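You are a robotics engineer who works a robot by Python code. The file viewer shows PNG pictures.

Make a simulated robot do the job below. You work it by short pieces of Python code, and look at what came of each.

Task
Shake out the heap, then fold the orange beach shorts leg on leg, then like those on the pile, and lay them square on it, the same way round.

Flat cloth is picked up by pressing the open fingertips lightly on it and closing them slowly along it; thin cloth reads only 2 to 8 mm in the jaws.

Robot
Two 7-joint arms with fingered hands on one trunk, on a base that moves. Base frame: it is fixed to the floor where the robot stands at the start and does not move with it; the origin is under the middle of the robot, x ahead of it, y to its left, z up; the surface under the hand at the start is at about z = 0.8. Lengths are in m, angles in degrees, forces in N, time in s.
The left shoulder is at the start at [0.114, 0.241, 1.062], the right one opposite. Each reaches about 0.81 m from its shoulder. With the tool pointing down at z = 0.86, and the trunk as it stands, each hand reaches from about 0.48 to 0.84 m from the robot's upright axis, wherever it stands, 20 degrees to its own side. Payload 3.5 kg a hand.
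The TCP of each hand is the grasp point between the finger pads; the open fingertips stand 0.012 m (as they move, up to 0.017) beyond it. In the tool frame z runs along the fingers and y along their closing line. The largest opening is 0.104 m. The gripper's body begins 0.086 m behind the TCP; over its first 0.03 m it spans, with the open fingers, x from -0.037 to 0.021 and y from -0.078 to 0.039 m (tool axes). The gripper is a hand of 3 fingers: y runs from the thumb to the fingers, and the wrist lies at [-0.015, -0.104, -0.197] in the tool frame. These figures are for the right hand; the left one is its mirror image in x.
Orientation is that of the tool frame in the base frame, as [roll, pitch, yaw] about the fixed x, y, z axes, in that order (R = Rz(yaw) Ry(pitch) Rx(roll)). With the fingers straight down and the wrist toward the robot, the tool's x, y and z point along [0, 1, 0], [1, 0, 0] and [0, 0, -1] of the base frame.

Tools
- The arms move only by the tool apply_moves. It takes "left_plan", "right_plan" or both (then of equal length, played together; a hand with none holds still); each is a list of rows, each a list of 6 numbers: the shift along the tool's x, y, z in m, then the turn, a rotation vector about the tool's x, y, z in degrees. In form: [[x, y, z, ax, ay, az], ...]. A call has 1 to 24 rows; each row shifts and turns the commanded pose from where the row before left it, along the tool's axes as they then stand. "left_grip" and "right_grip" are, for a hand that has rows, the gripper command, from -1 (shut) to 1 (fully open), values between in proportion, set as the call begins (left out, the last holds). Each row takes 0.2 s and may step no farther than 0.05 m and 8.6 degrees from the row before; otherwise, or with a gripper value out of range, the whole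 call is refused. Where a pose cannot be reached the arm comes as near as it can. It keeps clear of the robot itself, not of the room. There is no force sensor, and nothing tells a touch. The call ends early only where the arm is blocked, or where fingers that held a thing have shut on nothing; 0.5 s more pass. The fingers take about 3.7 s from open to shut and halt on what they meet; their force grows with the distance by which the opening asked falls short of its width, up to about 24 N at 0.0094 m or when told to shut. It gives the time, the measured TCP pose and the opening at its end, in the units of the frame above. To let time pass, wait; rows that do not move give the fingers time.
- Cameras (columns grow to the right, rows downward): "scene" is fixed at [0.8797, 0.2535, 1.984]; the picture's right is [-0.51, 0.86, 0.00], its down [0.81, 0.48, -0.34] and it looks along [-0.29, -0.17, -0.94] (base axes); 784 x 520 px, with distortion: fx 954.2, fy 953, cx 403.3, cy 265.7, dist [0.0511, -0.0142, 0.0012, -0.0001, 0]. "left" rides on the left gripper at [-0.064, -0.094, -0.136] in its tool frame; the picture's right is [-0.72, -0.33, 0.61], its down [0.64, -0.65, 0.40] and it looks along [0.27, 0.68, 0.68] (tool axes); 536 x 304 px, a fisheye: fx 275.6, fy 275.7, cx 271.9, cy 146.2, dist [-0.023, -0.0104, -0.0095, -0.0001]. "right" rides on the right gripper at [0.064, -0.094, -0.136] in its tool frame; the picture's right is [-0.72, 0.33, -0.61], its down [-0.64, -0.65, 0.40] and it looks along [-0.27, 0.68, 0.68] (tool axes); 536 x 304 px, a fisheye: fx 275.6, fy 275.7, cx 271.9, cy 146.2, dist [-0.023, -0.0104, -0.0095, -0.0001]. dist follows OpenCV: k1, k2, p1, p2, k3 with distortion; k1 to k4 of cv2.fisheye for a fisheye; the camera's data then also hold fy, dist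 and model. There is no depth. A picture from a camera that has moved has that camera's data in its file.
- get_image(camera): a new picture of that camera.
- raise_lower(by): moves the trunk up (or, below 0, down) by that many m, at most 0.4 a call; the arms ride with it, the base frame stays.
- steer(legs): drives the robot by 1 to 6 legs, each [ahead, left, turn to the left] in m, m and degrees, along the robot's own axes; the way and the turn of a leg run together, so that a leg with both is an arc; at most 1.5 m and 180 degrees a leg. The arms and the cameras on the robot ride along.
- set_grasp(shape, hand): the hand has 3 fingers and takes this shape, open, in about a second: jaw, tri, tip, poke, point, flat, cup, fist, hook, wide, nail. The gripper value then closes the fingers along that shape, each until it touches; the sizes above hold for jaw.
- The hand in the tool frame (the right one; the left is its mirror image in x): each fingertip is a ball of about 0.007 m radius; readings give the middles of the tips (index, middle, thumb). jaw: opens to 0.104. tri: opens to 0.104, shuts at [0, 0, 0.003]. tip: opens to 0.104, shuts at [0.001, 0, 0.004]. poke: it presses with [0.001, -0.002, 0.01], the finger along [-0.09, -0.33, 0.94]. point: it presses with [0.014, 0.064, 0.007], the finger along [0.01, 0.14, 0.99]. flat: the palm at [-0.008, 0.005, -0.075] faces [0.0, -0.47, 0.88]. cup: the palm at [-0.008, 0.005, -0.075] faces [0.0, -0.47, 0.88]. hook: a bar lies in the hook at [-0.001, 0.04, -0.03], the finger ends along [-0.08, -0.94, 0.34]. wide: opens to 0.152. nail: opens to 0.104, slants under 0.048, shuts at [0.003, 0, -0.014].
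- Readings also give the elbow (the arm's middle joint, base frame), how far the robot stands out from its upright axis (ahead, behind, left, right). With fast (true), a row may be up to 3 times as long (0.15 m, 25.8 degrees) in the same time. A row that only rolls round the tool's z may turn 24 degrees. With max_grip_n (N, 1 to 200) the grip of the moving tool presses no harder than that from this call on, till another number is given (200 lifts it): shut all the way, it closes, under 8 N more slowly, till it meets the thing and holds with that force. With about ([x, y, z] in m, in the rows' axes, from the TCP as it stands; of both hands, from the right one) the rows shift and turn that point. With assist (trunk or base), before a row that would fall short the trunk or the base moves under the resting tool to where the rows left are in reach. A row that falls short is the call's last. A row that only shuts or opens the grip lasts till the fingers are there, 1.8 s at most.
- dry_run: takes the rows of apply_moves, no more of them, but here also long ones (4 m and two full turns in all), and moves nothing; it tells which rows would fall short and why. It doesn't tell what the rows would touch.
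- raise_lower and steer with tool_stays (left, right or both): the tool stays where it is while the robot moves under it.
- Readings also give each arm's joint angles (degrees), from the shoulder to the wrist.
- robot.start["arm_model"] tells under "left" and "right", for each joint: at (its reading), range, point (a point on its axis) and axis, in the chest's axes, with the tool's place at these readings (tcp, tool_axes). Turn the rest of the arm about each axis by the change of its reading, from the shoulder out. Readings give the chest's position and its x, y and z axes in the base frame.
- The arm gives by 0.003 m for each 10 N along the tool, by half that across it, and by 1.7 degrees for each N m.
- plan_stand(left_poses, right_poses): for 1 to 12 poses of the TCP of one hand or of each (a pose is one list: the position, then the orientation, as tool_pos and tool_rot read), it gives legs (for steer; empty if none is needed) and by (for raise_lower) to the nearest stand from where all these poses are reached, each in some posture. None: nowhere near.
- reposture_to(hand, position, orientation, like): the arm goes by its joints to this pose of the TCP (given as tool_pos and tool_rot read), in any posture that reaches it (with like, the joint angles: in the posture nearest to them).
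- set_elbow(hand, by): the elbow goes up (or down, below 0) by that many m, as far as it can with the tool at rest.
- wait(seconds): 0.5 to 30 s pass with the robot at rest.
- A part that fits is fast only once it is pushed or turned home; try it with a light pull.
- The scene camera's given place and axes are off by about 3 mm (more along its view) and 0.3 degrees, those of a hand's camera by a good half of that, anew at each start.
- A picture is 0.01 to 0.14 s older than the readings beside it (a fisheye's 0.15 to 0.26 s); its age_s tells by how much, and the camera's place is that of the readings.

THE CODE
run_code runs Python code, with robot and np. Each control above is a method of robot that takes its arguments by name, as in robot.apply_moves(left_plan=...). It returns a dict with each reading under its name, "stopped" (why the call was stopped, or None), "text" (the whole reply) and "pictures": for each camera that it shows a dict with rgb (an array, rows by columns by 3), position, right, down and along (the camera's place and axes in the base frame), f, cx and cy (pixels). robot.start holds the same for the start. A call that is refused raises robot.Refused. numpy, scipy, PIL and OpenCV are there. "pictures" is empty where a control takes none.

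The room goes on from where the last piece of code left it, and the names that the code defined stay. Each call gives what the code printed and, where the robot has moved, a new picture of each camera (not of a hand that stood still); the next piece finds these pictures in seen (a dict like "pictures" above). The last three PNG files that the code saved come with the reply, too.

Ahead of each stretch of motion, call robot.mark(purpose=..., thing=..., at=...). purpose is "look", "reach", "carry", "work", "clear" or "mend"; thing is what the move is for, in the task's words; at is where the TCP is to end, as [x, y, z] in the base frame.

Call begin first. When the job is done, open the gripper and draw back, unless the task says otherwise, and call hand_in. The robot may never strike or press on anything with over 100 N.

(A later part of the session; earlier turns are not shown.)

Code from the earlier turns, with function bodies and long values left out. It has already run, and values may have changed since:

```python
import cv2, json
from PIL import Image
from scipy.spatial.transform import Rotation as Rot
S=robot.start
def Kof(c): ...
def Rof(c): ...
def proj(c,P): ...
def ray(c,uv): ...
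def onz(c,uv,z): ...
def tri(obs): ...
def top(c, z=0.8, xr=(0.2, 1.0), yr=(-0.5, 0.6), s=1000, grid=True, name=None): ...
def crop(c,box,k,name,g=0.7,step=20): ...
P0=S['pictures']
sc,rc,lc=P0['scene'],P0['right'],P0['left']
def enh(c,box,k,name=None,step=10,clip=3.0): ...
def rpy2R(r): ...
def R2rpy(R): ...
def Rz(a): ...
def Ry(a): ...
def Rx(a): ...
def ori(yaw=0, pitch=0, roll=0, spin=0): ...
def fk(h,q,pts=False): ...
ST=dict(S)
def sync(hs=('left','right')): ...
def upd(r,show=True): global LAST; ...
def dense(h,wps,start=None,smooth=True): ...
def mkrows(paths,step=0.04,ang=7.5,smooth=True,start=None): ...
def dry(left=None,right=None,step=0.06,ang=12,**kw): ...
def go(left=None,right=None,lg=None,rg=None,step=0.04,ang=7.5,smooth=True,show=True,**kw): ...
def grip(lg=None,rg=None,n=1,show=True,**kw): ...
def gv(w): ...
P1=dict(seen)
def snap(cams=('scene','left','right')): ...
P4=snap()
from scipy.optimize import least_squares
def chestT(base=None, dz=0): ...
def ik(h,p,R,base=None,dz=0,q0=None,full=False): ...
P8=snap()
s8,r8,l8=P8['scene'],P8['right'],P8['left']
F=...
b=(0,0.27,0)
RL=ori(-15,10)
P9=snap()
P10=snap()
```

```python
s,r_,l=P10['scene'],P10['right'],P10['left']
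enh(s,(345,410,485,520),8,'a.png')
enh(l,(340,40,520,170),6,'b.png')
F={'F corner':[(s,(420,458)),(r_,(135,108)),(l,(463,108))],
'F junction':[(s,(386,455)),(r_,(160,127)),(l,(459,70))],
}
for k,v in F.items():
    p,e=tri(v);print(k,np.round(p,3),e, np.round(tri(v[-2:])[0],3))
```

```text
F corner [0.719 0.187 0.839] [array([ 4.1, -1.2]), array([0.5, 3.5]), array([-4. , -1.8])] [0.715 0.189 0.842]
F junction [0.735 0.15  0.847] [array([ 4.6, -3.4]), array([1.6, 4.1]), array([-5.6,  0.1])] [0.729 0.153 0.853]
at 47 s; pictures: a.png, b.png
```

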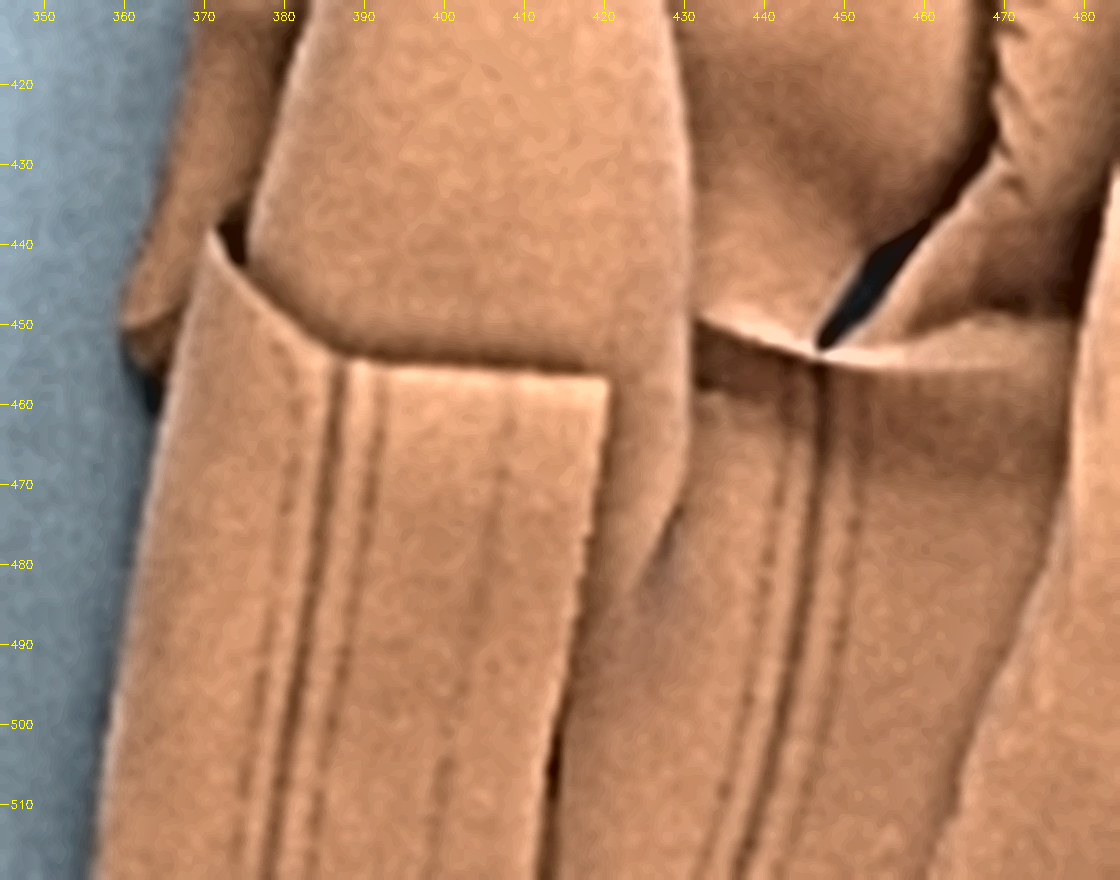

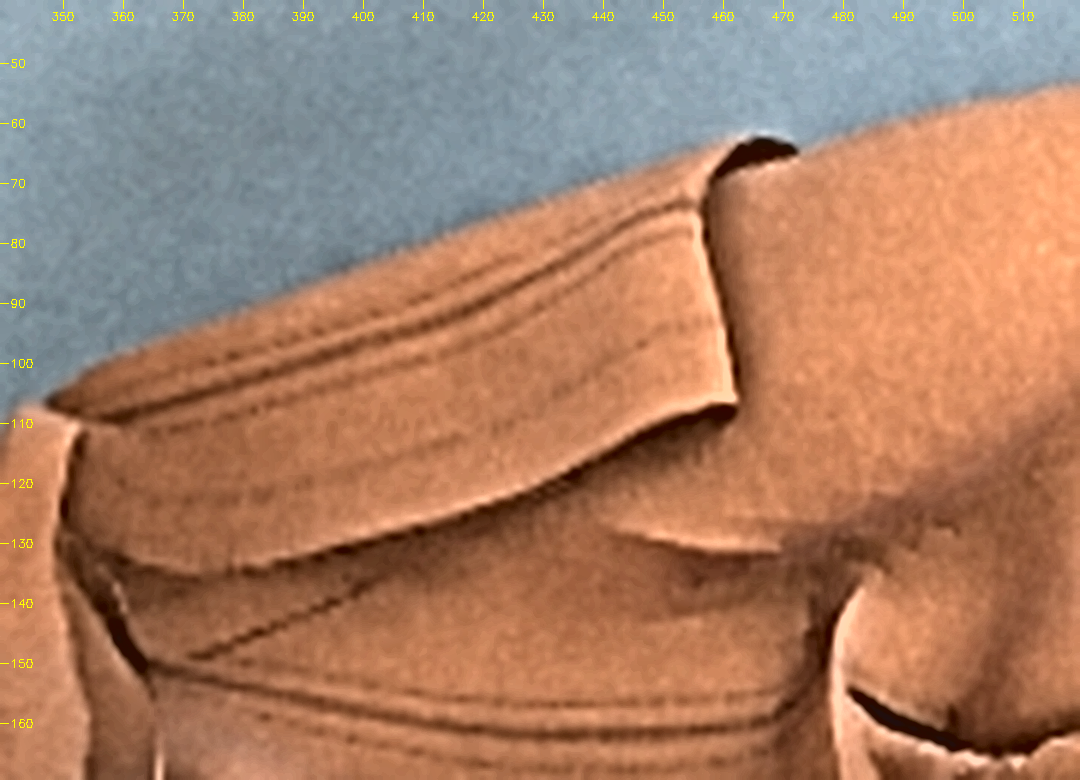

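```python
def curve3(cA,ptsA,cB,ptsB,zs=np.arange(0.79,0.95,0.0005)):
    B=np.array(ptsB,float);t=np.linspace(0,len(B)-1,400);B=np.c_[np.interp(t,np.arange(len(B)),B[:,0]),np.interp(t,np.arange(len(B)),B[:,1])]
    out=[]
    for uv in ptsA:
        Pz=np.array([onz(cA,uv,z)[0] for z in zs]);U=proj(cB,Pz)
        d=np.linalg.norm(U[:,None]-B[None],axis=2).min(1);i=d.argmin();out.append(np.r_[Pz[i],d[i]])
    return np.round(out,3)
print(curve3(l,[(454,73),(440,80),(420,91),(400,97),(380,103)],r_,[(160,126),(170,118),(180,110),(190,100),(200,90),(207,80)]))
print(curve3(l,[(454,73),(440,80),(420,91),(400,97)],s,[(386.5,455),(385.5,470),(383,490),(380,510),(378.5,520)]))
print(curve3(l,[(462,107),(445,111),(430,119),(410,127)],s,[(420.5,457),(418,475),(415,495),(412,520)]))
ik('right',(0.742,0.172,0.848),ori(18,5),(0,0.27,0))
```

```text
[[0.732 0.156 0.849 2.169]
 [0.749 0.162 0.842 0.214]
 [0.774 0.172 0.831 0.056]
 [0.798 0.182 0.828 0.182]
 [0.822 0.194 0.826 0.16 ]]
[[0.738 0.146 0.838 1.767]
 [0.754 0.154 0.833 0.105]
 [0.78  0.165 0.822 0.192]
 [0.805 0.176 0.819 0.163]]
[[0.718 0.182 0.831 1.46 ]
 [0.736 0.189 0.829 0.083]
 [0.754 0.197 0.82  0.083]
 [0.778 0.207 0.811 0.04 ]]
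right [0.74 0.17 0.85] err 0.000 0.0 q [ 97.  20. -79.  63.  60. -55.  30.] el [ 0.41 -0.05  1.03] wr [0.63 0.12 1.04]
at 47 s; pictures: none, as the robot has not moved
```

```python
def tips(h,st=None):
    st=st or ST
    return np.array(st[h+'_tool_pos'])+np.array(st[h+'_fingertips'])@rpy2R(st[h+'_tool_rot']).T
def show_pts(c,P,box,k):
    im=enh(c,box,k)
    for u in proj(c,P): cv2.circle(im,(int((u[0]-box[0]+.5)*k),int((u[1]-box[1]+.5)*k)),4,(0,255,0),1)
    return im
a=show_pts(P10['scene'],tips('right'),(270,350,340,420),8)
b=show_pts(P10['right'],tips('right'),(205,110,325,290),3.111)
c=show_pts(P0['scene'],tips('left',S),(655,260,725,330),8)
Image.fromarray(np.hstack([a,b[:560],c])).save('a.png')
a=show_pts(P0['scene'],tips('right',S),(250,130,320,200),8)
b=show_pts(P0['left'],tips('left',S),(230,120,350,300),3.111)
c=show_pts(P0['right'],tips('right',S),(200,120,320,300),3.111)
Image.fromarray(np.hstack([a,b[:560],c[:560]])).save('b.png')
```

```text
at 47 s; pictures: a.png, b.png
```

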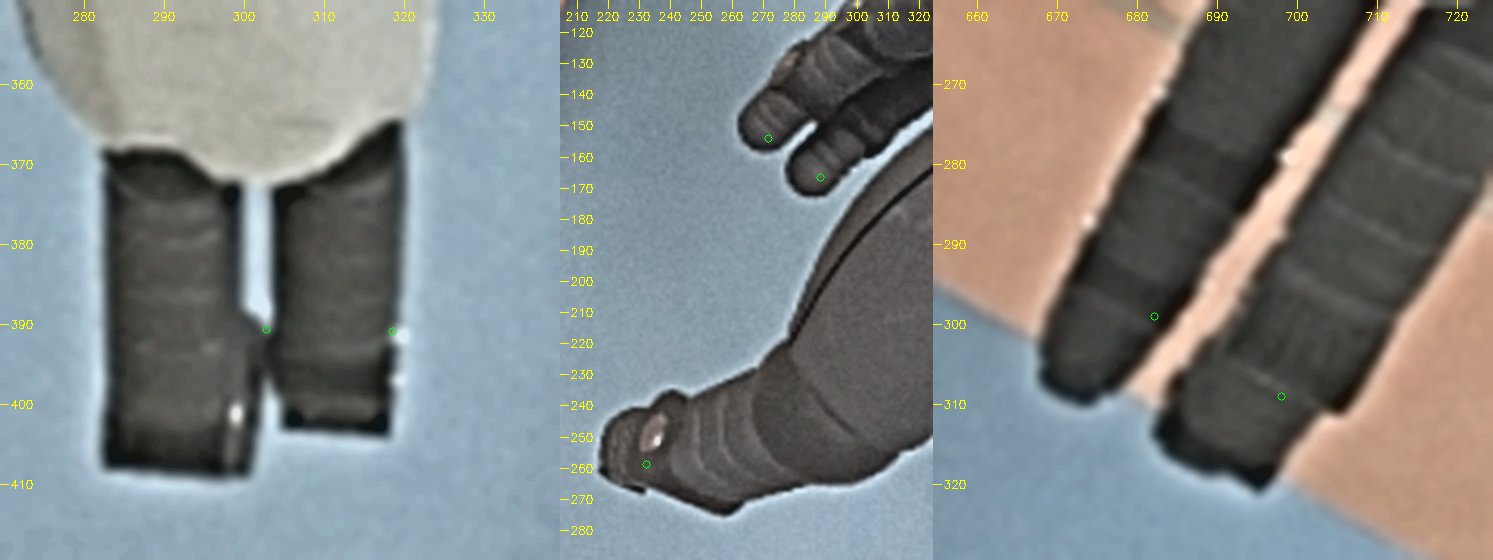

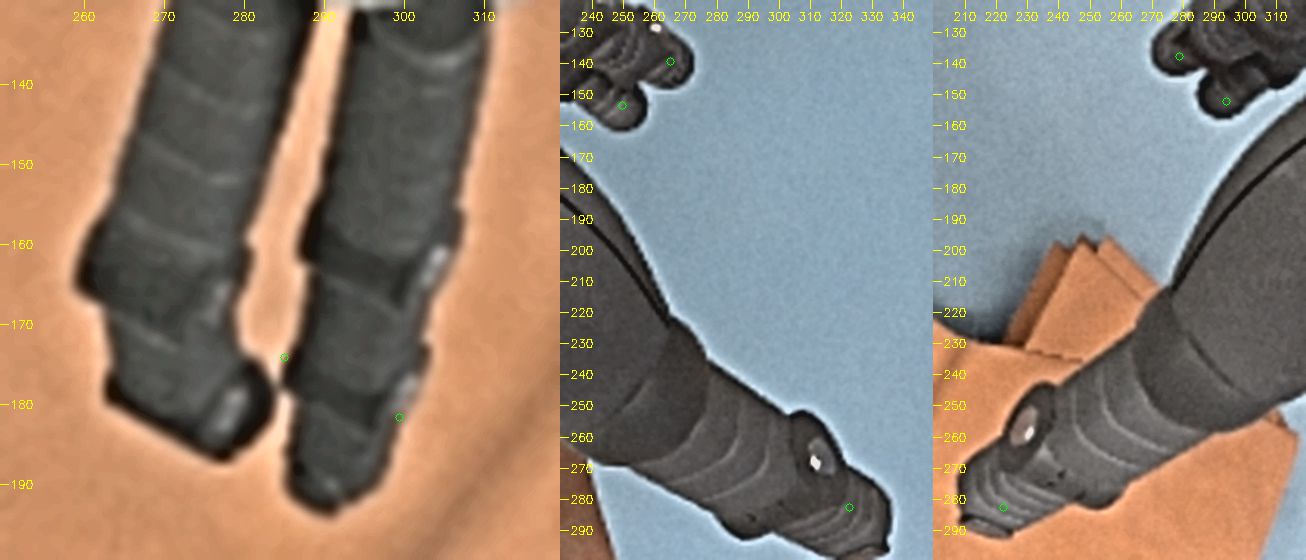

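```python
CAL={k:np.zeros(6) for k in('scene','left','right')}
def cal(c,name,x=None):
    x=CAL[name] if x is None else x
    R=Rof(c);d=dict(c);d['position']=c['position']+R.T@x[:3]
    R2=Rot.from_rotvec(x[3:]).as_matrix()@R;d['right'],d['down'],d['along']=R2
    return d
OBS=[[(P0,'scene',(366,479)),(P0,'right',(149,75.5)),(P0,'left',(373,46.5))],
[(P0,'scene',(290.5,266)),(P0,'right',(190.5,215)),(P0,'left',(494,15)),(P4,'left',(517,210))],
[(P0,'scene',(84.5,210)),(P0,'right',(317,260)),(P4,'left',(518,146))],
[(P0,'scene',(200.5,299)),(P0,'right',(247.5,197.5)),(P4,'left',(494.5,195))],
[(P0,'scene',(185,307)),(P0,'right',(256,195.5))],
[(P0,'scene',(325.5,282)),(P0,'right',(158,206)),(P1,'right',(183,217))],
[(P0,'right',(95,204)),(P1,'right',(93,174)),(P0,'scene',(406,270)),(P0,'left',(492,84))],
[(P0,'right',(159,179)),(P1,'right',(200,176)),(P0,'scene',(333,296))],
[(P8,'scene',(430,466)),(P8,'right',(136,90)),(P8,'left',(391,56))],
[(P8,'scene',(417,460)),(P8,'right',(138,110)),(P8,'left',(399,53)),(P9,'left',(327.5,224.5))],
[(P8,'scene',(384,455)),(P8,'right',(161,130)),(P8,'left',(400,31)),(P9,'left',(345,164))],
[(P10,'scene',(420.5,457)),(P10,'right',(135,108)),(P10,'left',(462,107))],
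[(P10,'scene',(386.5,455)),(P10,'right',(160,127)),(P10,'left',(456,73))],
]
tl,tr=tips('left',S),tips('right',S)
KN=[(P0,'scene',tl[0],(674,303.5)),(P0,'scene',tr[0],(291,186.5)),(P0,'scene',tr[1],(277,179)),
(P0,'right',tr[0],(278,136.3)),(P0,'right',tr[1],(293,150)),(P0,'left',tl[0],(265,139.3)),(P0,'left',tl[1],(249.5,153.5))]
names=['scene','left','right']
X0=np.array([tri([(P[n],uv) for P,n,uv in o])[0] for o in OBS])
sig={'scene':np.r_[.003,.003,.006,[np.radians(.3)]*3],'left':np.r_[[.0018]*3,[np.radians(.18)]*3]};sig['right']=sig['left']
def resid(v):
    xs={n:v[6*i:6*i+6] for i,n in enumerate(names)};X=v[18:].reshape(-1,3);r=[]
    for o,x in zip(OBS,X):
        for P,n,uv in o:r+=list((proj(cal(P[n],n,xs[n]),x)[0]-uv)/0.8)
    for P,n,x,uv in KN:r+=list((proj(cal(P[n],n,xs[n]),x)[0]-uv)/1.0)
    for n in names:r+=list(xs[n]/sig[n])
    return np.array(r)
sol=least_squares(resid,np.r_[np.zeros(18),X0.ravel()],loss='soft_l1',x_scale=0.003)
for i,n in enumerate(names):CAL[n]=sol.x[6*i:6*i+6];print(n,np.round(CAL[n][:3]*1000,1),np.round(np.degrees(CAL[n][3:]),2))
print(np.round(sol.x[18:].reshape(-1,3),3));print(np.sqrt(np.mean(sol.fun**2)),np.abs(sol.fun).max())
def snap(cams=('scene','left','right')):
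    return {c:cal(robot.get_image(camera=c)['pictures'][c],c) for c in cams}
s,r_,l=[cal(P10[n],n) for n in('scene','right','left')]
print(curve3(l,[(454,73),(440,80),(420,91),(400,97)],r_,[(160,126),(170,118),(180,110),(190,100),(200,90),(207,80)]))
print(curve3(l,[(454,73),(440,80),(420,91),(400,97)],s,[(386.5,455),(385.5,470),(383,490),(380,510),(378.5,520)]))
print(curve3(l,[(462,107),(445,111),(430,119),(410,127)],s,[(420.5,457),(418,475),(415,495),(412,520)]))
print(onz(cal(sc,'scene'),[(140,0),(400,150),(580,253),(783,371)],0.8), onz(cal(rc,'right'),[(0,225),(72,303)],0.8))
```

```text
scene [ 5.2 -1.8 -2.7] [-0.16 -0.16 -0.14]
left [-0.3 -0.5  0.7] [ 0.11  0.1  -0.12]
right [ 0.3  1.8 -3.1] [0.06 0.14 0.46]
[[ 0.765  0.141  0.809]
 [ 0.586 -0.079  0.837]
 [ 0.658 -0.348  0.841]
 [ 0.682 -0.151  0.838]
 [ 0.7   -0.165  0.832]
 [ 0.576 -0.033  0.812]
 [ 0.51   0.048  0.81 ]
 [ 0.597 -0.006  0.849]
 [ 0.719  0.204  0.854]
 [ 0.718  0.186  0.837]
 [ 0.733  0.15   0.845]
 [ 0.715  0.188  0.841]
 [ 0.732  0.153  0.846]]
0.7763939503752632 2.535586081490095
[[0.734 0.155 0.847 0.141]
 [0.75  0.162 0.841 0.081]
 [0.775 0.172 0.83  0.186]
 [0.799 0.182 0.827 0.091]]
[[0.734 0.153 0.845 0.048]
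 [0.75  0.161 0.84  0.073]
 [0.775 0.172 0.83  0.175]
 [0.8   0.181 0.826 0.396]]
[[0.715 0.189 0.84  0.009]
 [0.733 0.196 0.838 0.091]
 [0.75  0.202 0.828 0.079]
 [0.773 0.212 0.82  0.045]]
[[ 0.33974253 -0.50153415  0.8       ]
 [ 0.35695338 -0.05023916  0.8       ]
 [ 0.36734355  0.23348585  0.8       ]
 [ 0.38078499  0.52554577  0.8       ]] [[ 0.36252739  0.15882116  0.8       ]
 [ 0.35665867 -0.00101898  0.8       ]]
at 47 s; pictures: none, as the robot has not moved
```

```python
RR=ori(22,-10)
ik('right',(0.741,0.177,0.840),RR,(0,0.27,0))
robot.mark(purpose='reach',thing='right waistband corner of the orange beach shorts',at=[0.741,0.177,0.840])
go(right=[((0.737,0.16,0.90),RR),((0.741,0.177,0.840),RR)],rg=gv(0.055),step=0.035,smooth='p')
P11=snap()
enh(P11['right'],(140,110,340,290),5,'a.png')
enh(P11['left'],(340,10,520,170),6,'b.png')
```

```text
right [0.74 0.18 0.84] err 0.000 0.0 q [101.   1. -75.  25.  74. -65.   1.] el [0.42 0.05 1.05] wr [0.68 0.14 1.05]
t 48.6 stopped None base [-0.0028, 0.269, -0.1] chest [0.0958, 0.272, 1.066]
  left [0.7547, 0.3407, 0.9301] [169.9, 0.1, 65.2] w 0.0 q [108.5, 17.6, -86.2, 59.4, 74.1, -50.8, 22.1] el [0.411, 0.576, 1.079]
  right [0.7404, 0.1772, 0.8403] [-170.0, 0.1, 112.1] w 0.055 q [105.3, 2.4, -92.8, 27.3, 90.9, -61.6, 3.0] el [0.418, 0.047, 1.058]
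at 49 s; pictures: scene, right, a.png, b.png
```

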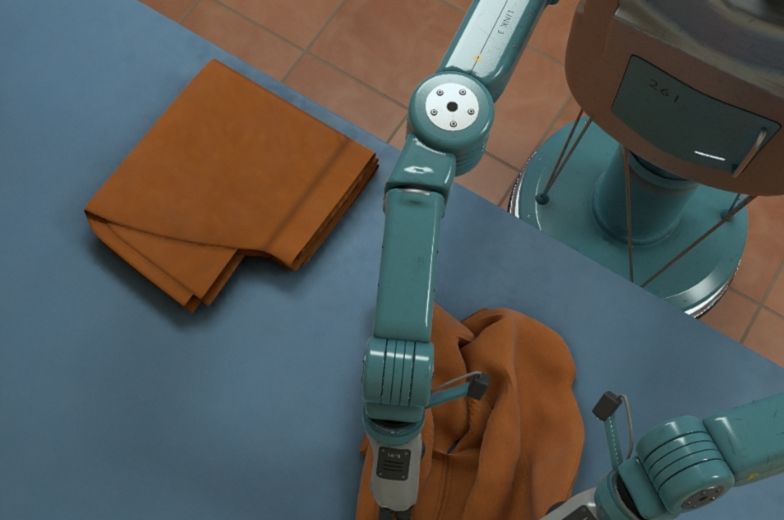

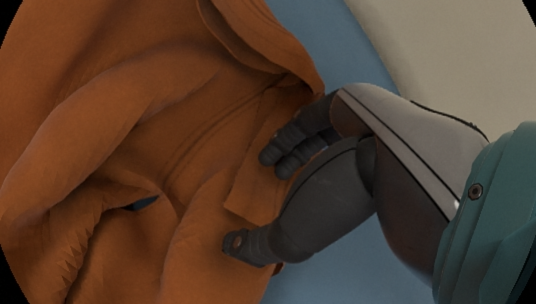

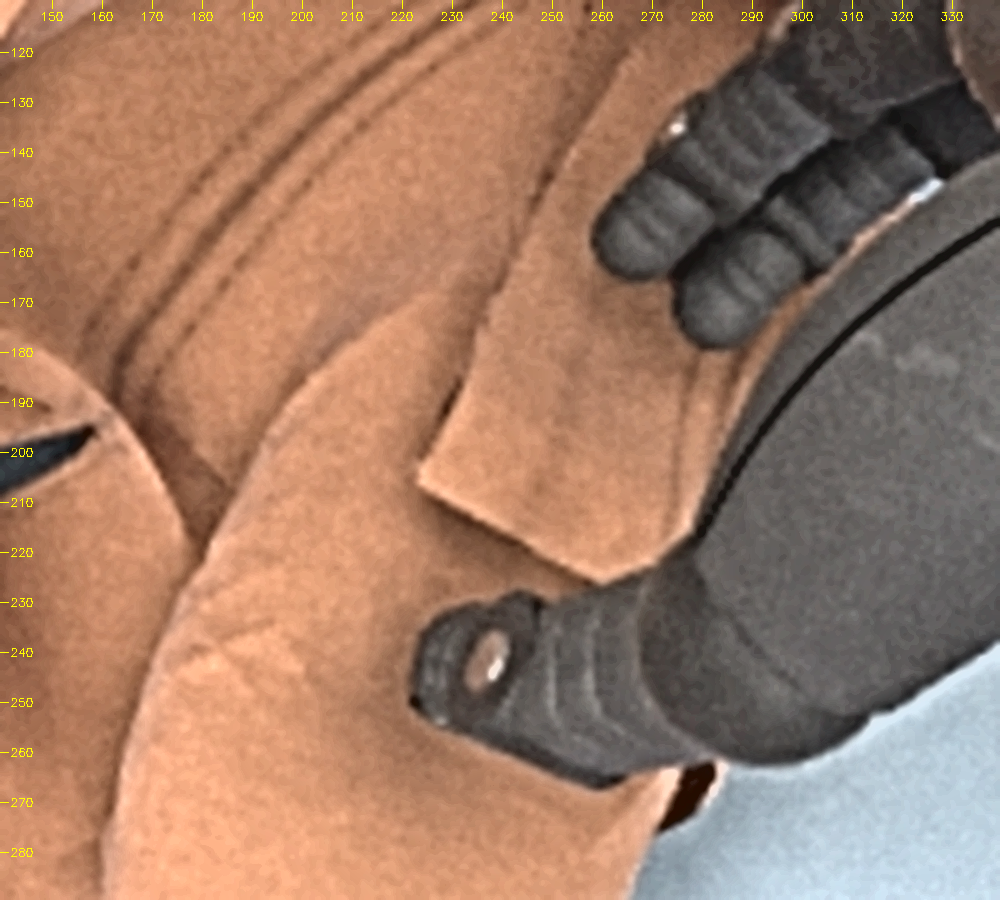

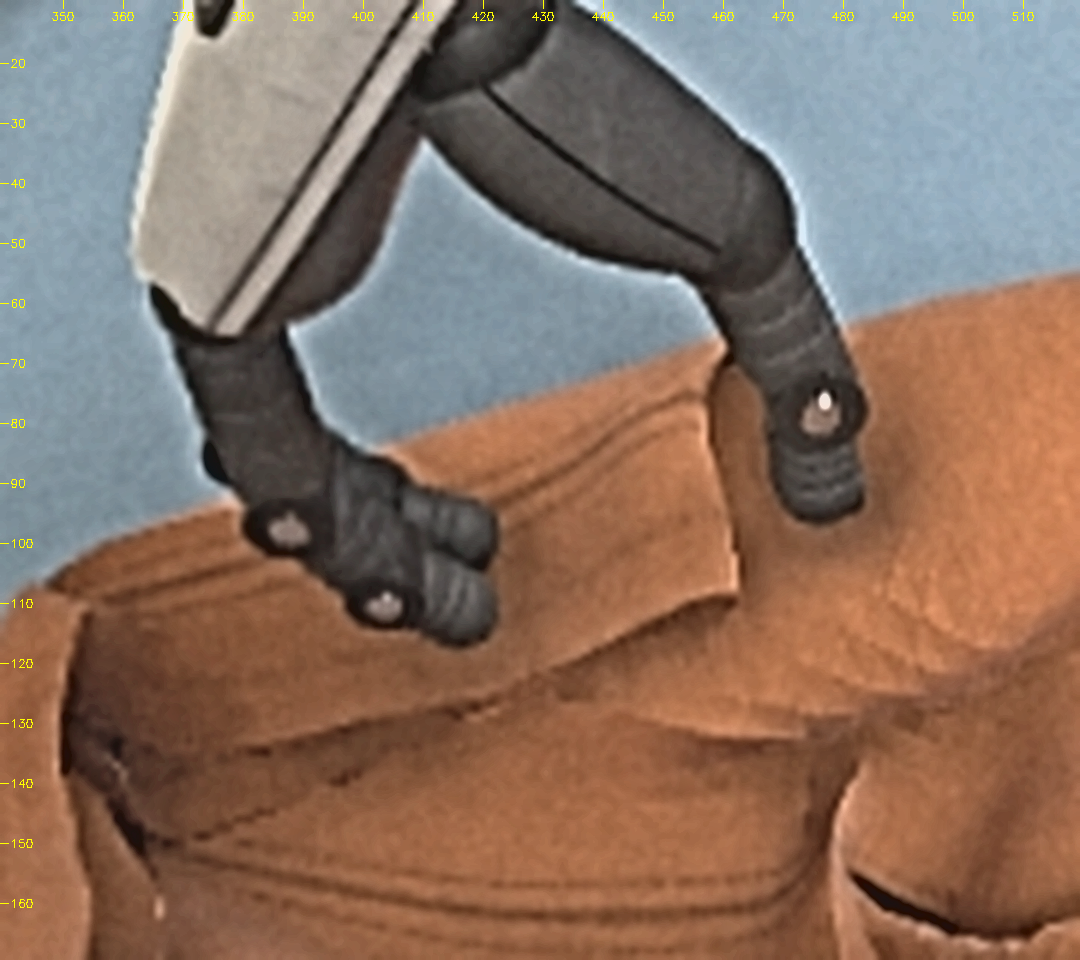

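```python
def shut(hs,tmax=3):
    kw={('lg' if h=='left' else 'rg'):-1 for h in hs}
    grip(**kw,show=False)
    for i in range(tmax):
        w=[ST[h+'_grip_width'] for h in hs];print('w',w,'t',ST['time'])
        if max(w)<0.006: break
        grip(**kw,n=2,show=False)
        if max(abs(ST[h+'_grip_width']-a) for h,a in zip(hs,w))<0.001: break
    print('w',[ST[h+'_grip_width'] for h in hs])
shut(['right'])
P12=snap()
enh(P12['right'],(140,110,340,290),5,'a.png')
enh(P12['left'],(340,10,520,170),6,'b.png')
```

```text
w [0.0] t 51.7
w [0.0]
at 52 s; pictures: scene, right, a.png, b.png
```

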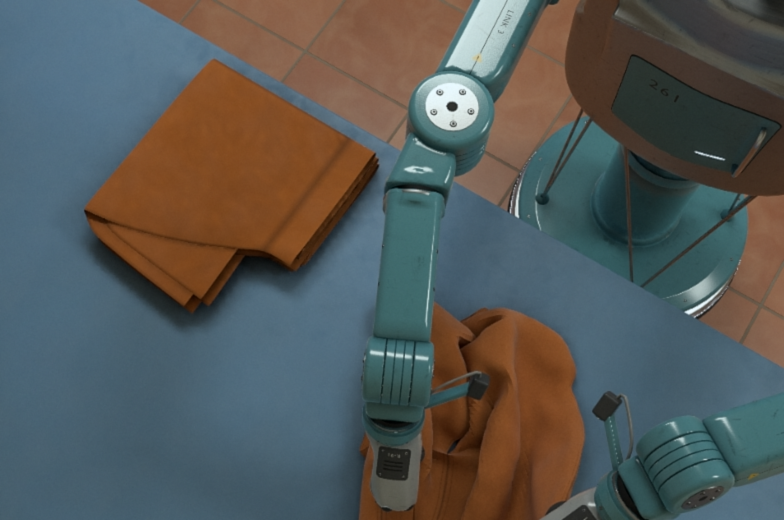

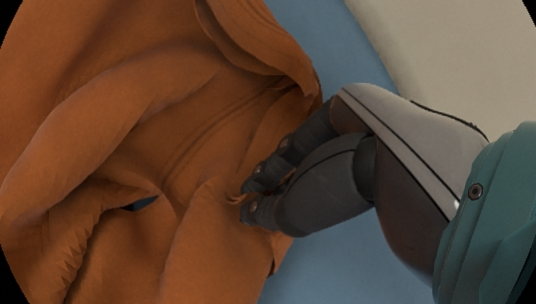

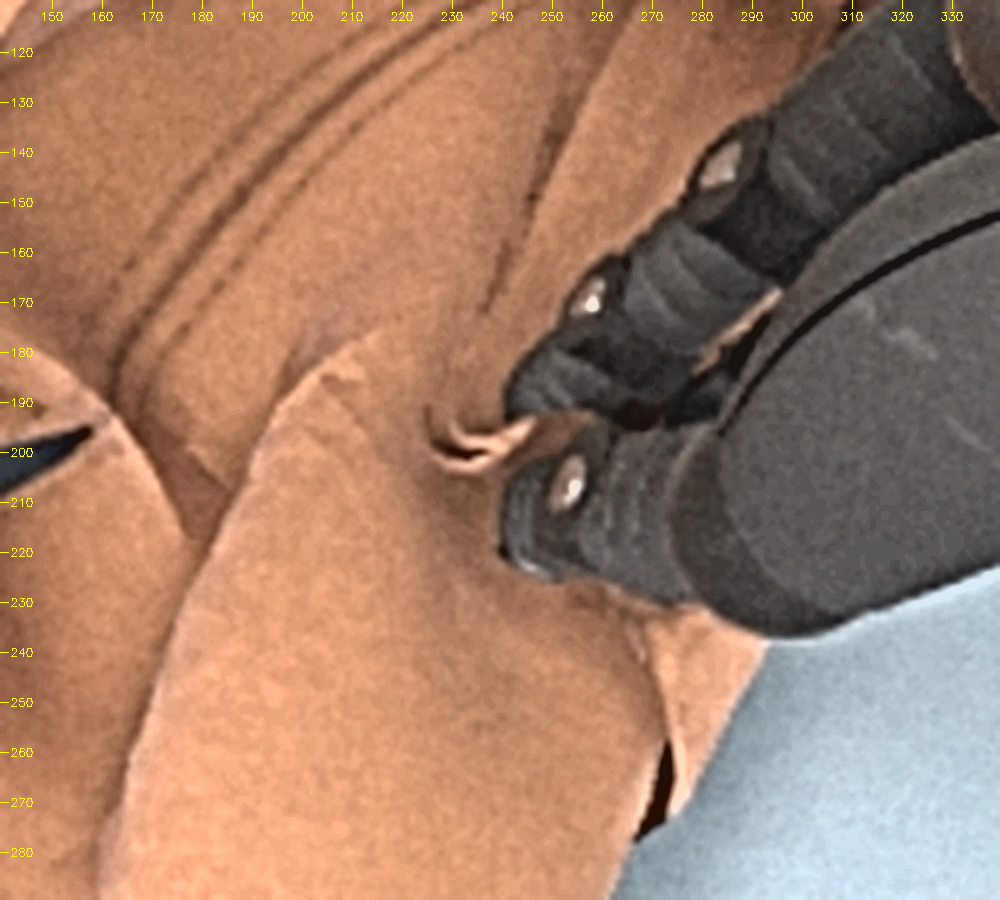

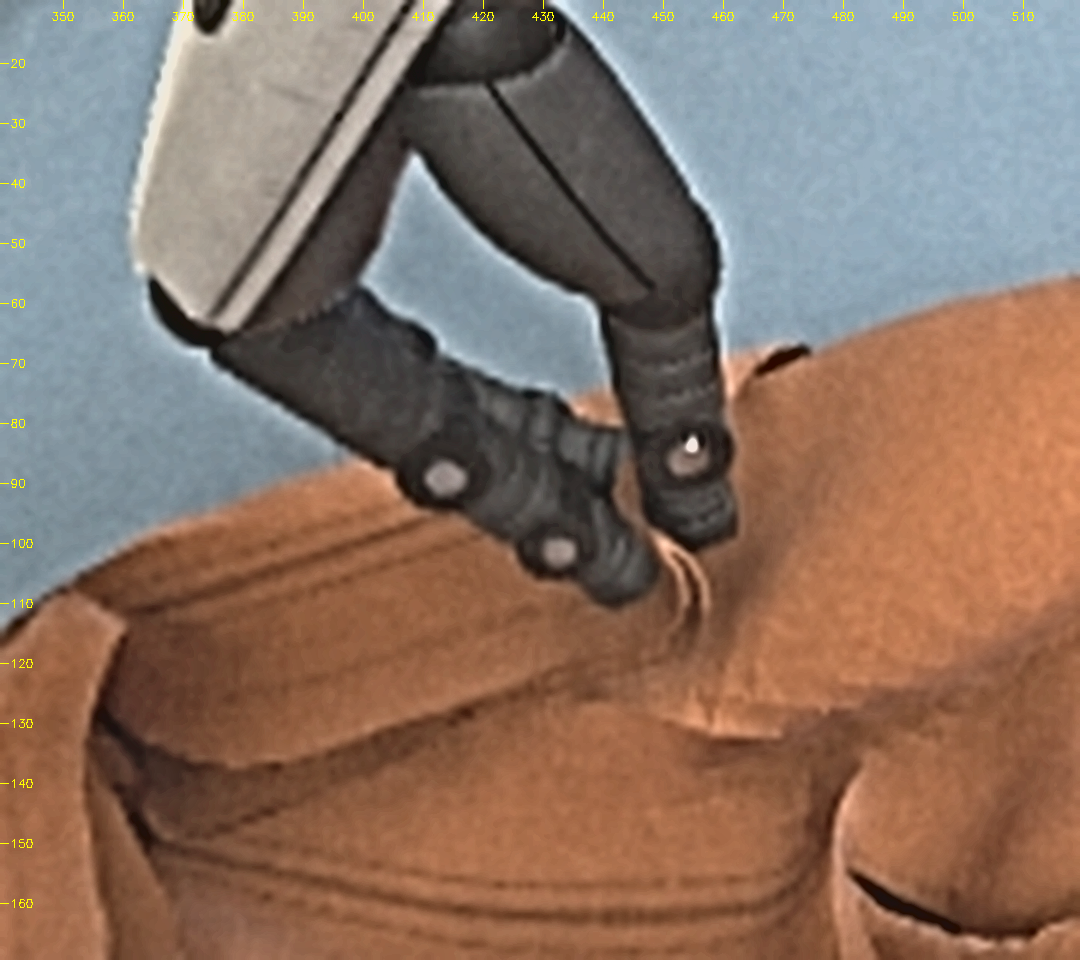

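```python
robot.mark(purpose='work',thing='shake out the heap: lift the shorts by both waistband corners',at=[0.72,0.12,1.03])
go(right=[((0.742,0.17,0.89),ori(22,-5)),((0.72,0.125,1.03),ori(25,15))],left=[((0.75,0.36,0.95),ori(-25,10)),((0.72,0.425,1.03),ori(-25,15))],step=0.025,smooth='p')
```

```text
t 54.1 stopped None base [-0.0028, 0.269, -0.1] chest [0.0956, 0.2722, 1.0672]
  left [0.7197, 0.4257, 1.0293] [165.0, 0.3, 65.2] w 0.0 q [116.1, 35.3, -82.0, 76.5, 78.8, -56.3, 20.8] el [0.372, 0.664, 1.115]
  right [0.72, 0.1248, 1.0302] [165.1, -0.1, 115.1] w 0.0 q [121.9, 34.6, -91.6, 76.0, 84.1, -51.4, 21.8] el [0.368, -0.116, 1.136]
at 54 s; pictures: scene, right, left
```

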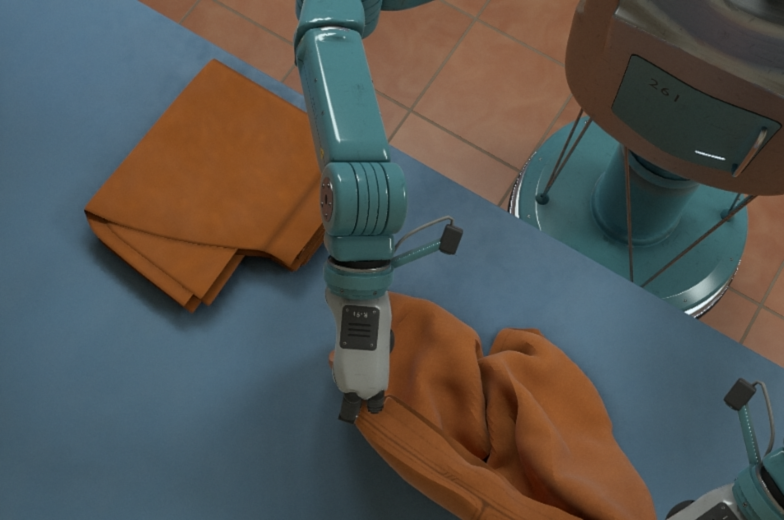

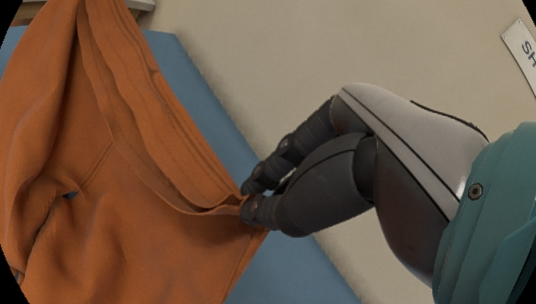

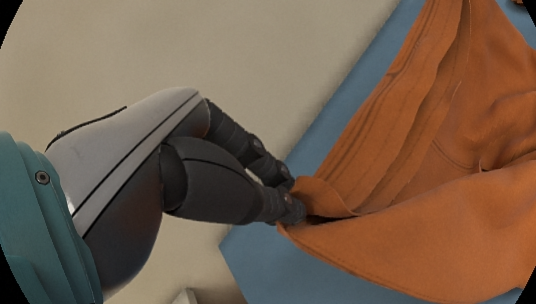

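```python
P13=snap()
enh(P13['right'],(0,0,300,304),3.6,'a.png',step=20)
enh(P13['left'],(260,0,536,304),3.6,'b.png',step=20)
enh(P13['scene'],(320,280,680,520),3.2,'c.png',step=20)
```

```text
at 55 s; pictures: a.png, b.png, c.png
```

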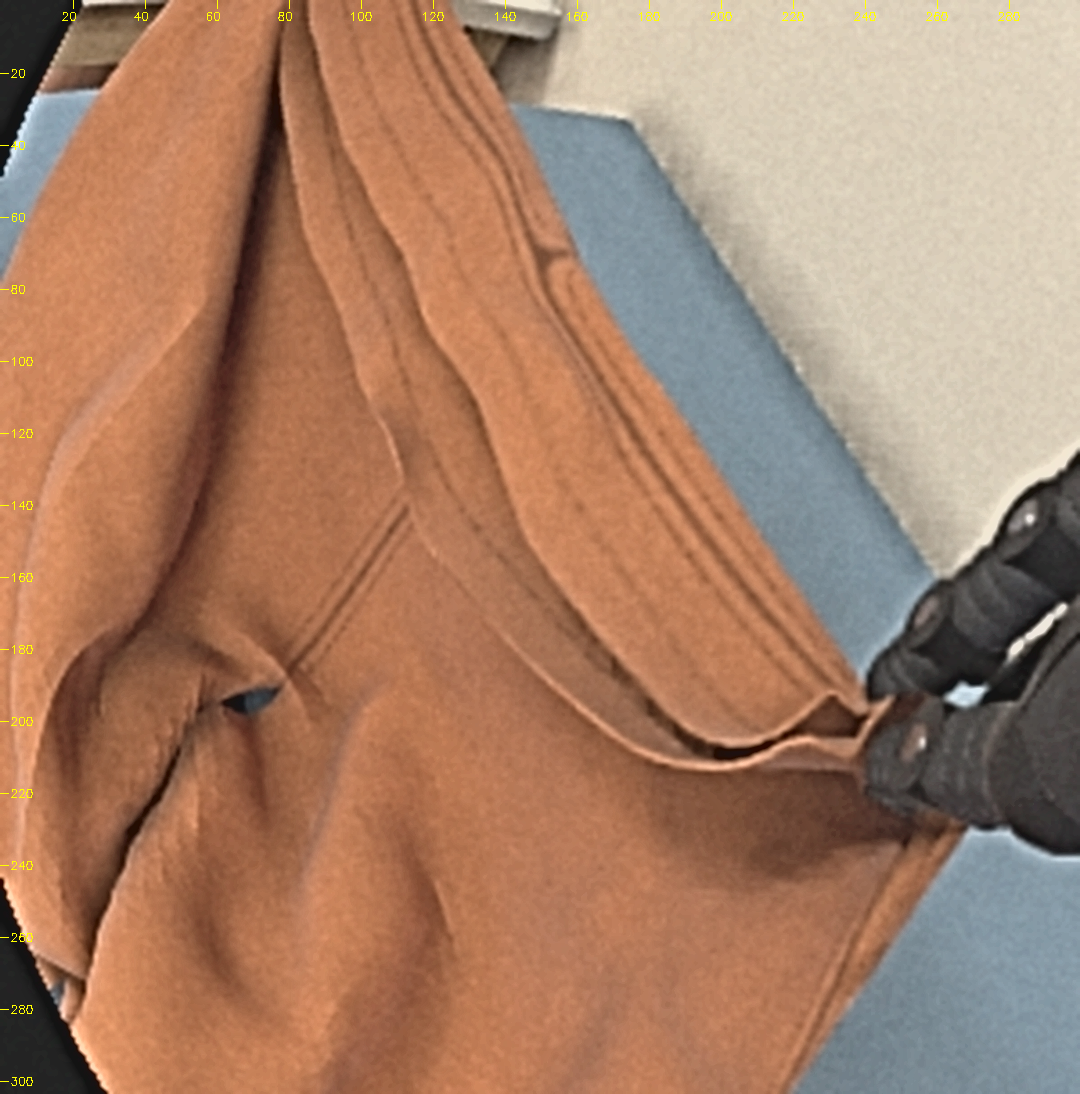

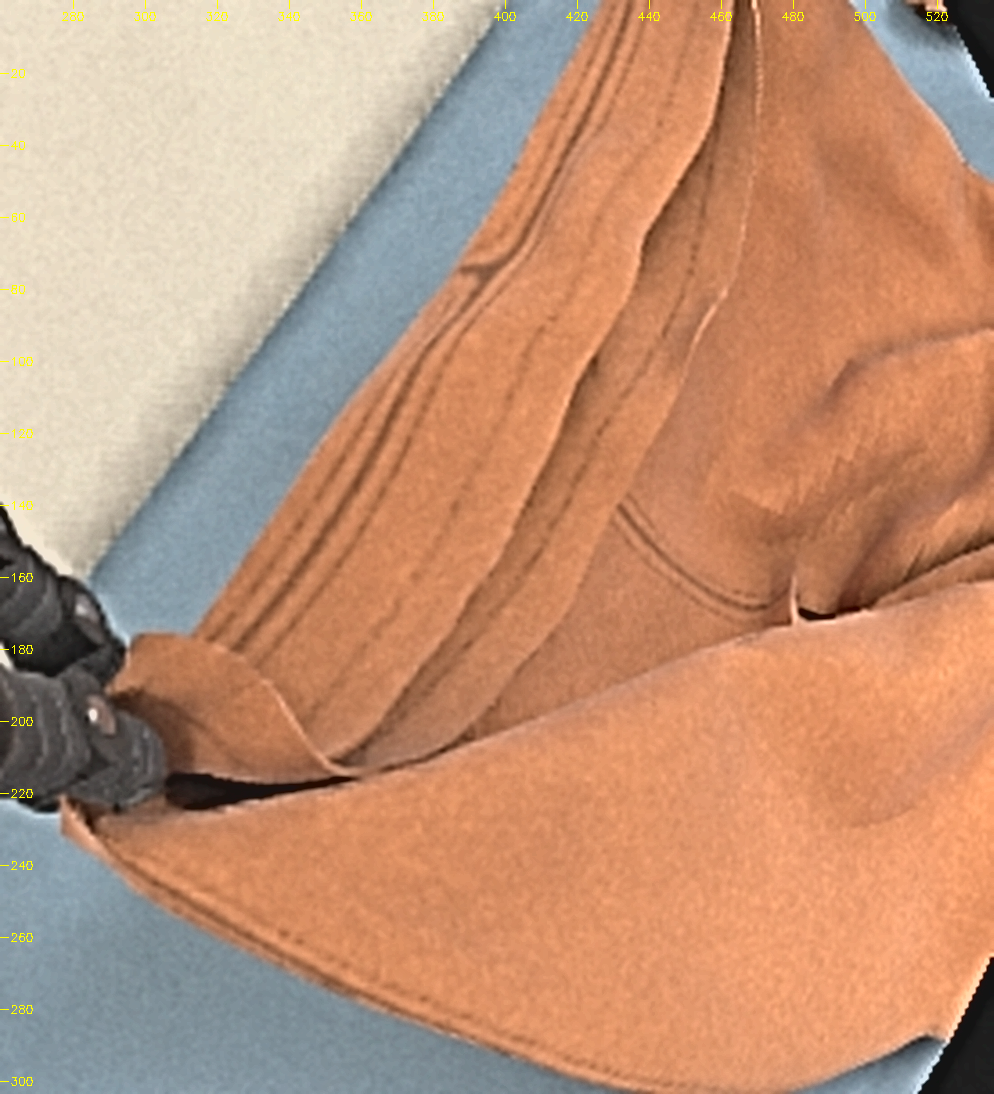

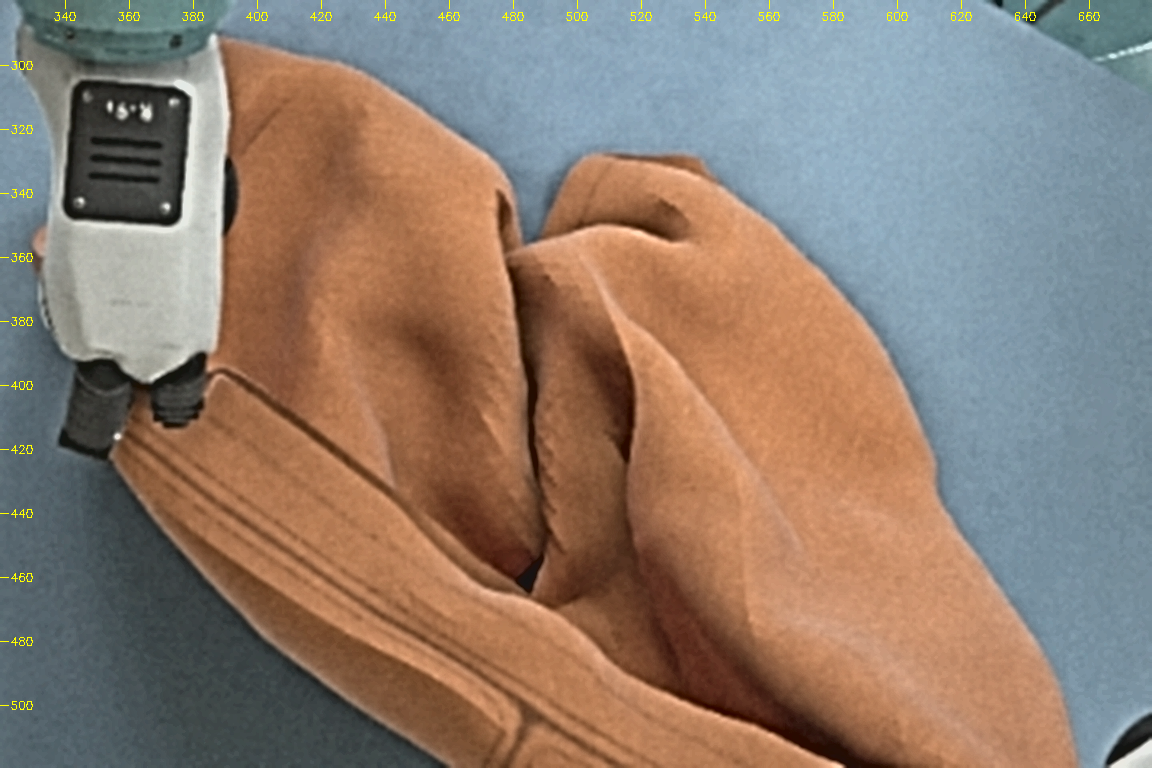

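```python
p,e=tri([(P13['scene'],(484,503)),(P13['right'],(152,71)),(P13['left'],(394,74))]);print(p,e)
print(np.linalg.norm(p-ST['left_tool_pos']),np.linalg.norm(p-ST['right_tool_pos']))
print(tri([(P13['scene'],(487,463)),(P13['right'],(77,192)),(P13['left'],(483,170))]))
HA=np.array([0,0.602,0.798])
def hori(h,yaw,pitch,sup):
    # yaw inward, pitch of the tool, then forearm roll 'sup' toward a handshake
    sg=1 if h=='right' else -1
    return ori(sg*yaw,pitch)@Rot.from_rotvec(HA*np.radians(sg*sup)).as_matrix()
b=(0,0.27,0)
for p,a in[((0.62,0.11,1.36),(15,55,50)),((0.62,0.11,1.36),(20,55,75)),((0.50,0.11,1.34),(30,55,70)),((0.45,0.11,1.33),(40,55,70)),((0.65,0.11,1.05),(10,30,60)),((0.83,0.11,0.82),(0,15,45)),((0.86,0.11,0.82),(0,20,60)),((0.88,0.11,0.82),(0,25,60))]:
    R=hori('right',*a);ik('right',p,R,b);print('    x',np.round(R[:,0],2),'z',np.round(R[:,2],2))
```

```text
[0.7428535  0.27601071 0.98848135] [array([-0.4,  1.2]), array([-0.5, -0.6]), array([ 1.1, -0.6])]
0.15687297346429188 0.1585162712643604
(array([0.68475366, 0.25690766, 0.81645679]), [array([-5.6,  5.8]), array([-6.1, -3.5]), array([ 2.8, -2.8])])
right [0.62 0.11 1.36] err 0.000 0.0 q [122.  40. -49.  97.  50. -68.  89.] el [ 0.34 -0.15  1.15] wr [0.42 0.02 1.36]
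    x [-0.19  0.61  0.77] z [ 0.66  0.66 -0.36]
right [0.62 0.11 1.36] err 0.000 0.0 q [116.  41. -44.  98.  53. -64. 109.] el [ 0.35 -0.16  1.13] wr [ 0.43 -0.    1.35]
    x [-0.12  0.23  0.97] z [ 0.56  0.82 -0.13]
right [0.5  0.11 1.34] err 0.000 0.0 q [117.  57. -40. 118.  71. -63. 109.] el [ 0.29 -0.21  1.12] wr [ 0.33 -0.03  1.33]
    x [-0.2   0.28  0.94] z [ 0.41  0.89 -0.18]
right [0.45 0.11 1.33] err 0.000 0.0 q [115.  65. -38. 122.  87. -55. 103.] el [ 0.25 -0.24  1.11] wr [ 0.31 -0.06  1.32]
    x [-0.25  0.24  0.94] z [ 0.25  0.95 -0.18]
right [0.65 0.11 1.05] err 0.000 0.0 q [ 92.  49. -58. 117.  39. -71. 113.] el [ 0.33 -0.18  1.03] wr [0.46 0.04 1.14]
    x [0.25 0.55 0.8 ] z [ 0.52  0.62 -0.59]
right [0.83 0.11 0.82] err 0.000 0.0 q [ 89.  15. -72.  43.  39. -43.  85.] el [ 0.4  -0.02  0.99] wr [0.67 0.07 0.97]
    x [0.43 0.71 0.56] z [ 0.37  0.43 -0.83]
right [0.86 0.11 0.82] err 0.000 0.0 q [ 89.   8. -70.  28.  38. -31.  96.] el [0.41 0.01 0.99] wr [0.68 0.07 0.94]
    x [0.47 0.5  0.73] z [ 0.51  0.52 -0.69]
right [0.88 0.11 0.82] err 0.007 0.8 q [ 91.   1. -77.  11.  43. -18.  95.] el [0.41 0.05 0.99] wr [0.68 0.07 0.93]
    x [0.41 0.5  0.76] z [ 0.56  0.52 -0.64]
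at 55 s; pictures: none, as the robot has not moved
```

```python
YC=0.275
def both(x,z,half,a,yc=None):
    yc=YC if yc is None else yc
    return ((x,yc+half,z),hori('left',*a)),((x,yc-half,z),hori('right',*a))
def go2(specs,d=False,**kw):
    L=[both(*s)[0] for s in specs];Rr=[both(*s)[1] for s in specs]
    return dry(left=L,right=Rr) if d else go(left=L,right=Rr,**kw)
sp=[(0.68,1.18,0.155,(20,35,35)),(0.62,1.36,0.158,(18,55,65))]
go2(sp,d=True)
robot.mark(purpose='work',thing='shake out the heap: hold the shorts up by the waistband',at=[0.62,YC-0.158,1.36])
go2(sp,step=0.035,smooth='p')
```

```text
7 rows: every row is in reach
left fingertips at the last pose, as now bent (base frame): [[0.627, 0.43, 1.368], [0.624, 0.435, 1.348], [0.617, 0.425, 1.358]]
right fingertips at the last pose, as now bent (base frame): [[0.623, 0.122, 1.366], [0.625, 0.115, 1.348], [0.614, 0.125, 1.354]]
t 57.8 stopped None base [-0.0028, 0.269, -0.1] chest [0.0954, 0.2722, 1.0677]
  left [0.6202, 0.4336, 1.3603] [121.9, 65.0, 67.3] w 0.0 q [127.6, 46.4, -60.4, 98.0, 56.3, -58.3, 107.0] el [0.319, 0.714, 1.161]
  right [0.6201, 0.1174, 1.3605] [122.6, -64.7, 112.0] w 0.0 q [136.4, 47.8, -72.9, 97.8, 58.9, -53.1, 111.7] el [0.3, -0.174, 1.185]
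at 58 s; pictures: scene, right, left
```

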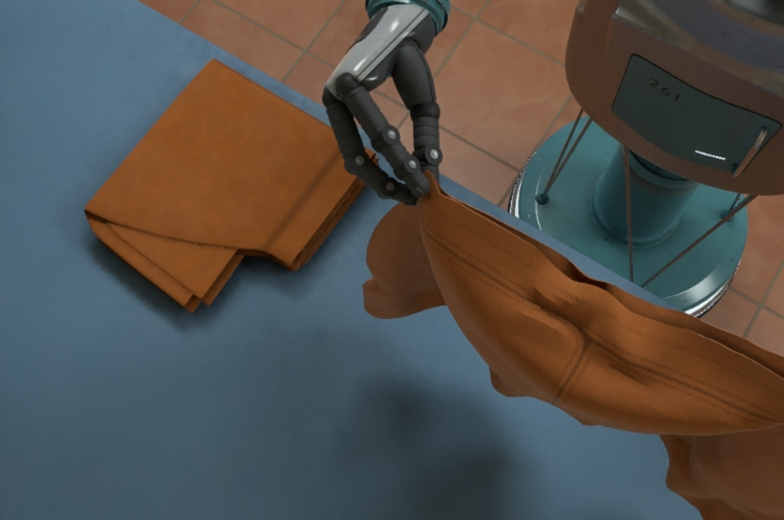

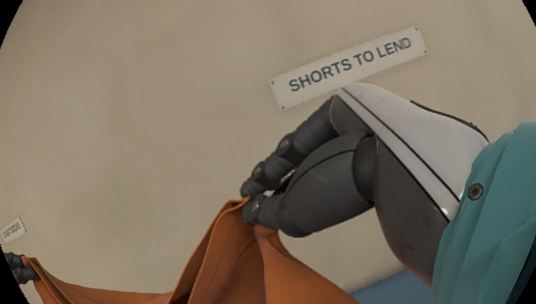

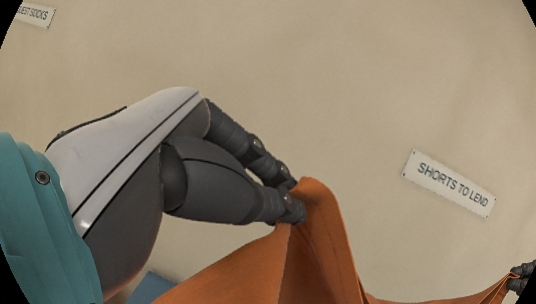

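```python
P14=snap()
s=P14['scene']
for uv in[(585,282),(582,345),(365,300),(495,392),(665,440)]:
    d=ray(s,uv)[0];print(uv,[np.round(onz(s,uv,z)[0],3) for z in(1.36,1.33,1.3,1.27,0.95,0.9)])
enh(P14['right'],(0,170,380,304),3,'a.png',step=20)
enh(P14['left'],(156,160,536,304),3,'b.png',step=20)
enh(P14['scene'],(350,150,784,520),2.6,'c.png',step=20)
```

```text
(585, 282) [array([0.625, 0.258, 1.36 ]), array([0.613, 0.258, 1.33 ]), array([0.601, 0.258, 1.3  ]), array([0.589, 0.258, 1.27 ]), array([0.461, 0.258, 0.95 ]), array([0.441, 0.258, 0.9  ])]
(582, 345) [array([0.667, 0.276, 1.36 ]), array([0.656, 0.277, 1.33 ]), array([0.646, 0.278, 1.3  ]), array([0.636, 0.279, 1.27 ]), array([0.529, 0.288, 0.95 ]), array([0.513, 0.29 , 0.9  ])]
(365, 300) [array([0.714, 0.133, 1.36 ]), array([0.706, 0.127, 1.33 ]), array([0.698, 0.121, 1.3  ]), array([0.69 , 0.115, 1.27 ]), array([0.607, 0.051, 0.95 ]), array([0.594, 0.041, 0.9  ])]
(495, 392) [array([0.725, 0.241, 1.36 ]), array([0.718, 0.24 , 1.33 ]), array([0.71 , 0.239, 1.3  ]), array([0.703, 0.238, 1.27 ]), array([0.626, 0.23 , 0.95 ]), array([0.614, 0.229, 0.9  ])]
(665, 440) [array([0.696, 0.351, 1.36 ]), array([0.688, 0.356, 1.33 ]), array([0.679, 0.36 , 1.3  ]), array([0.671, 0.365, 1.27 ]), array([0.579, 0.413, 0.95 ]), array([0.565, 0.42 , 0.9  ])]
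at 61 s; pictures: a.png, b.png, c.png
```

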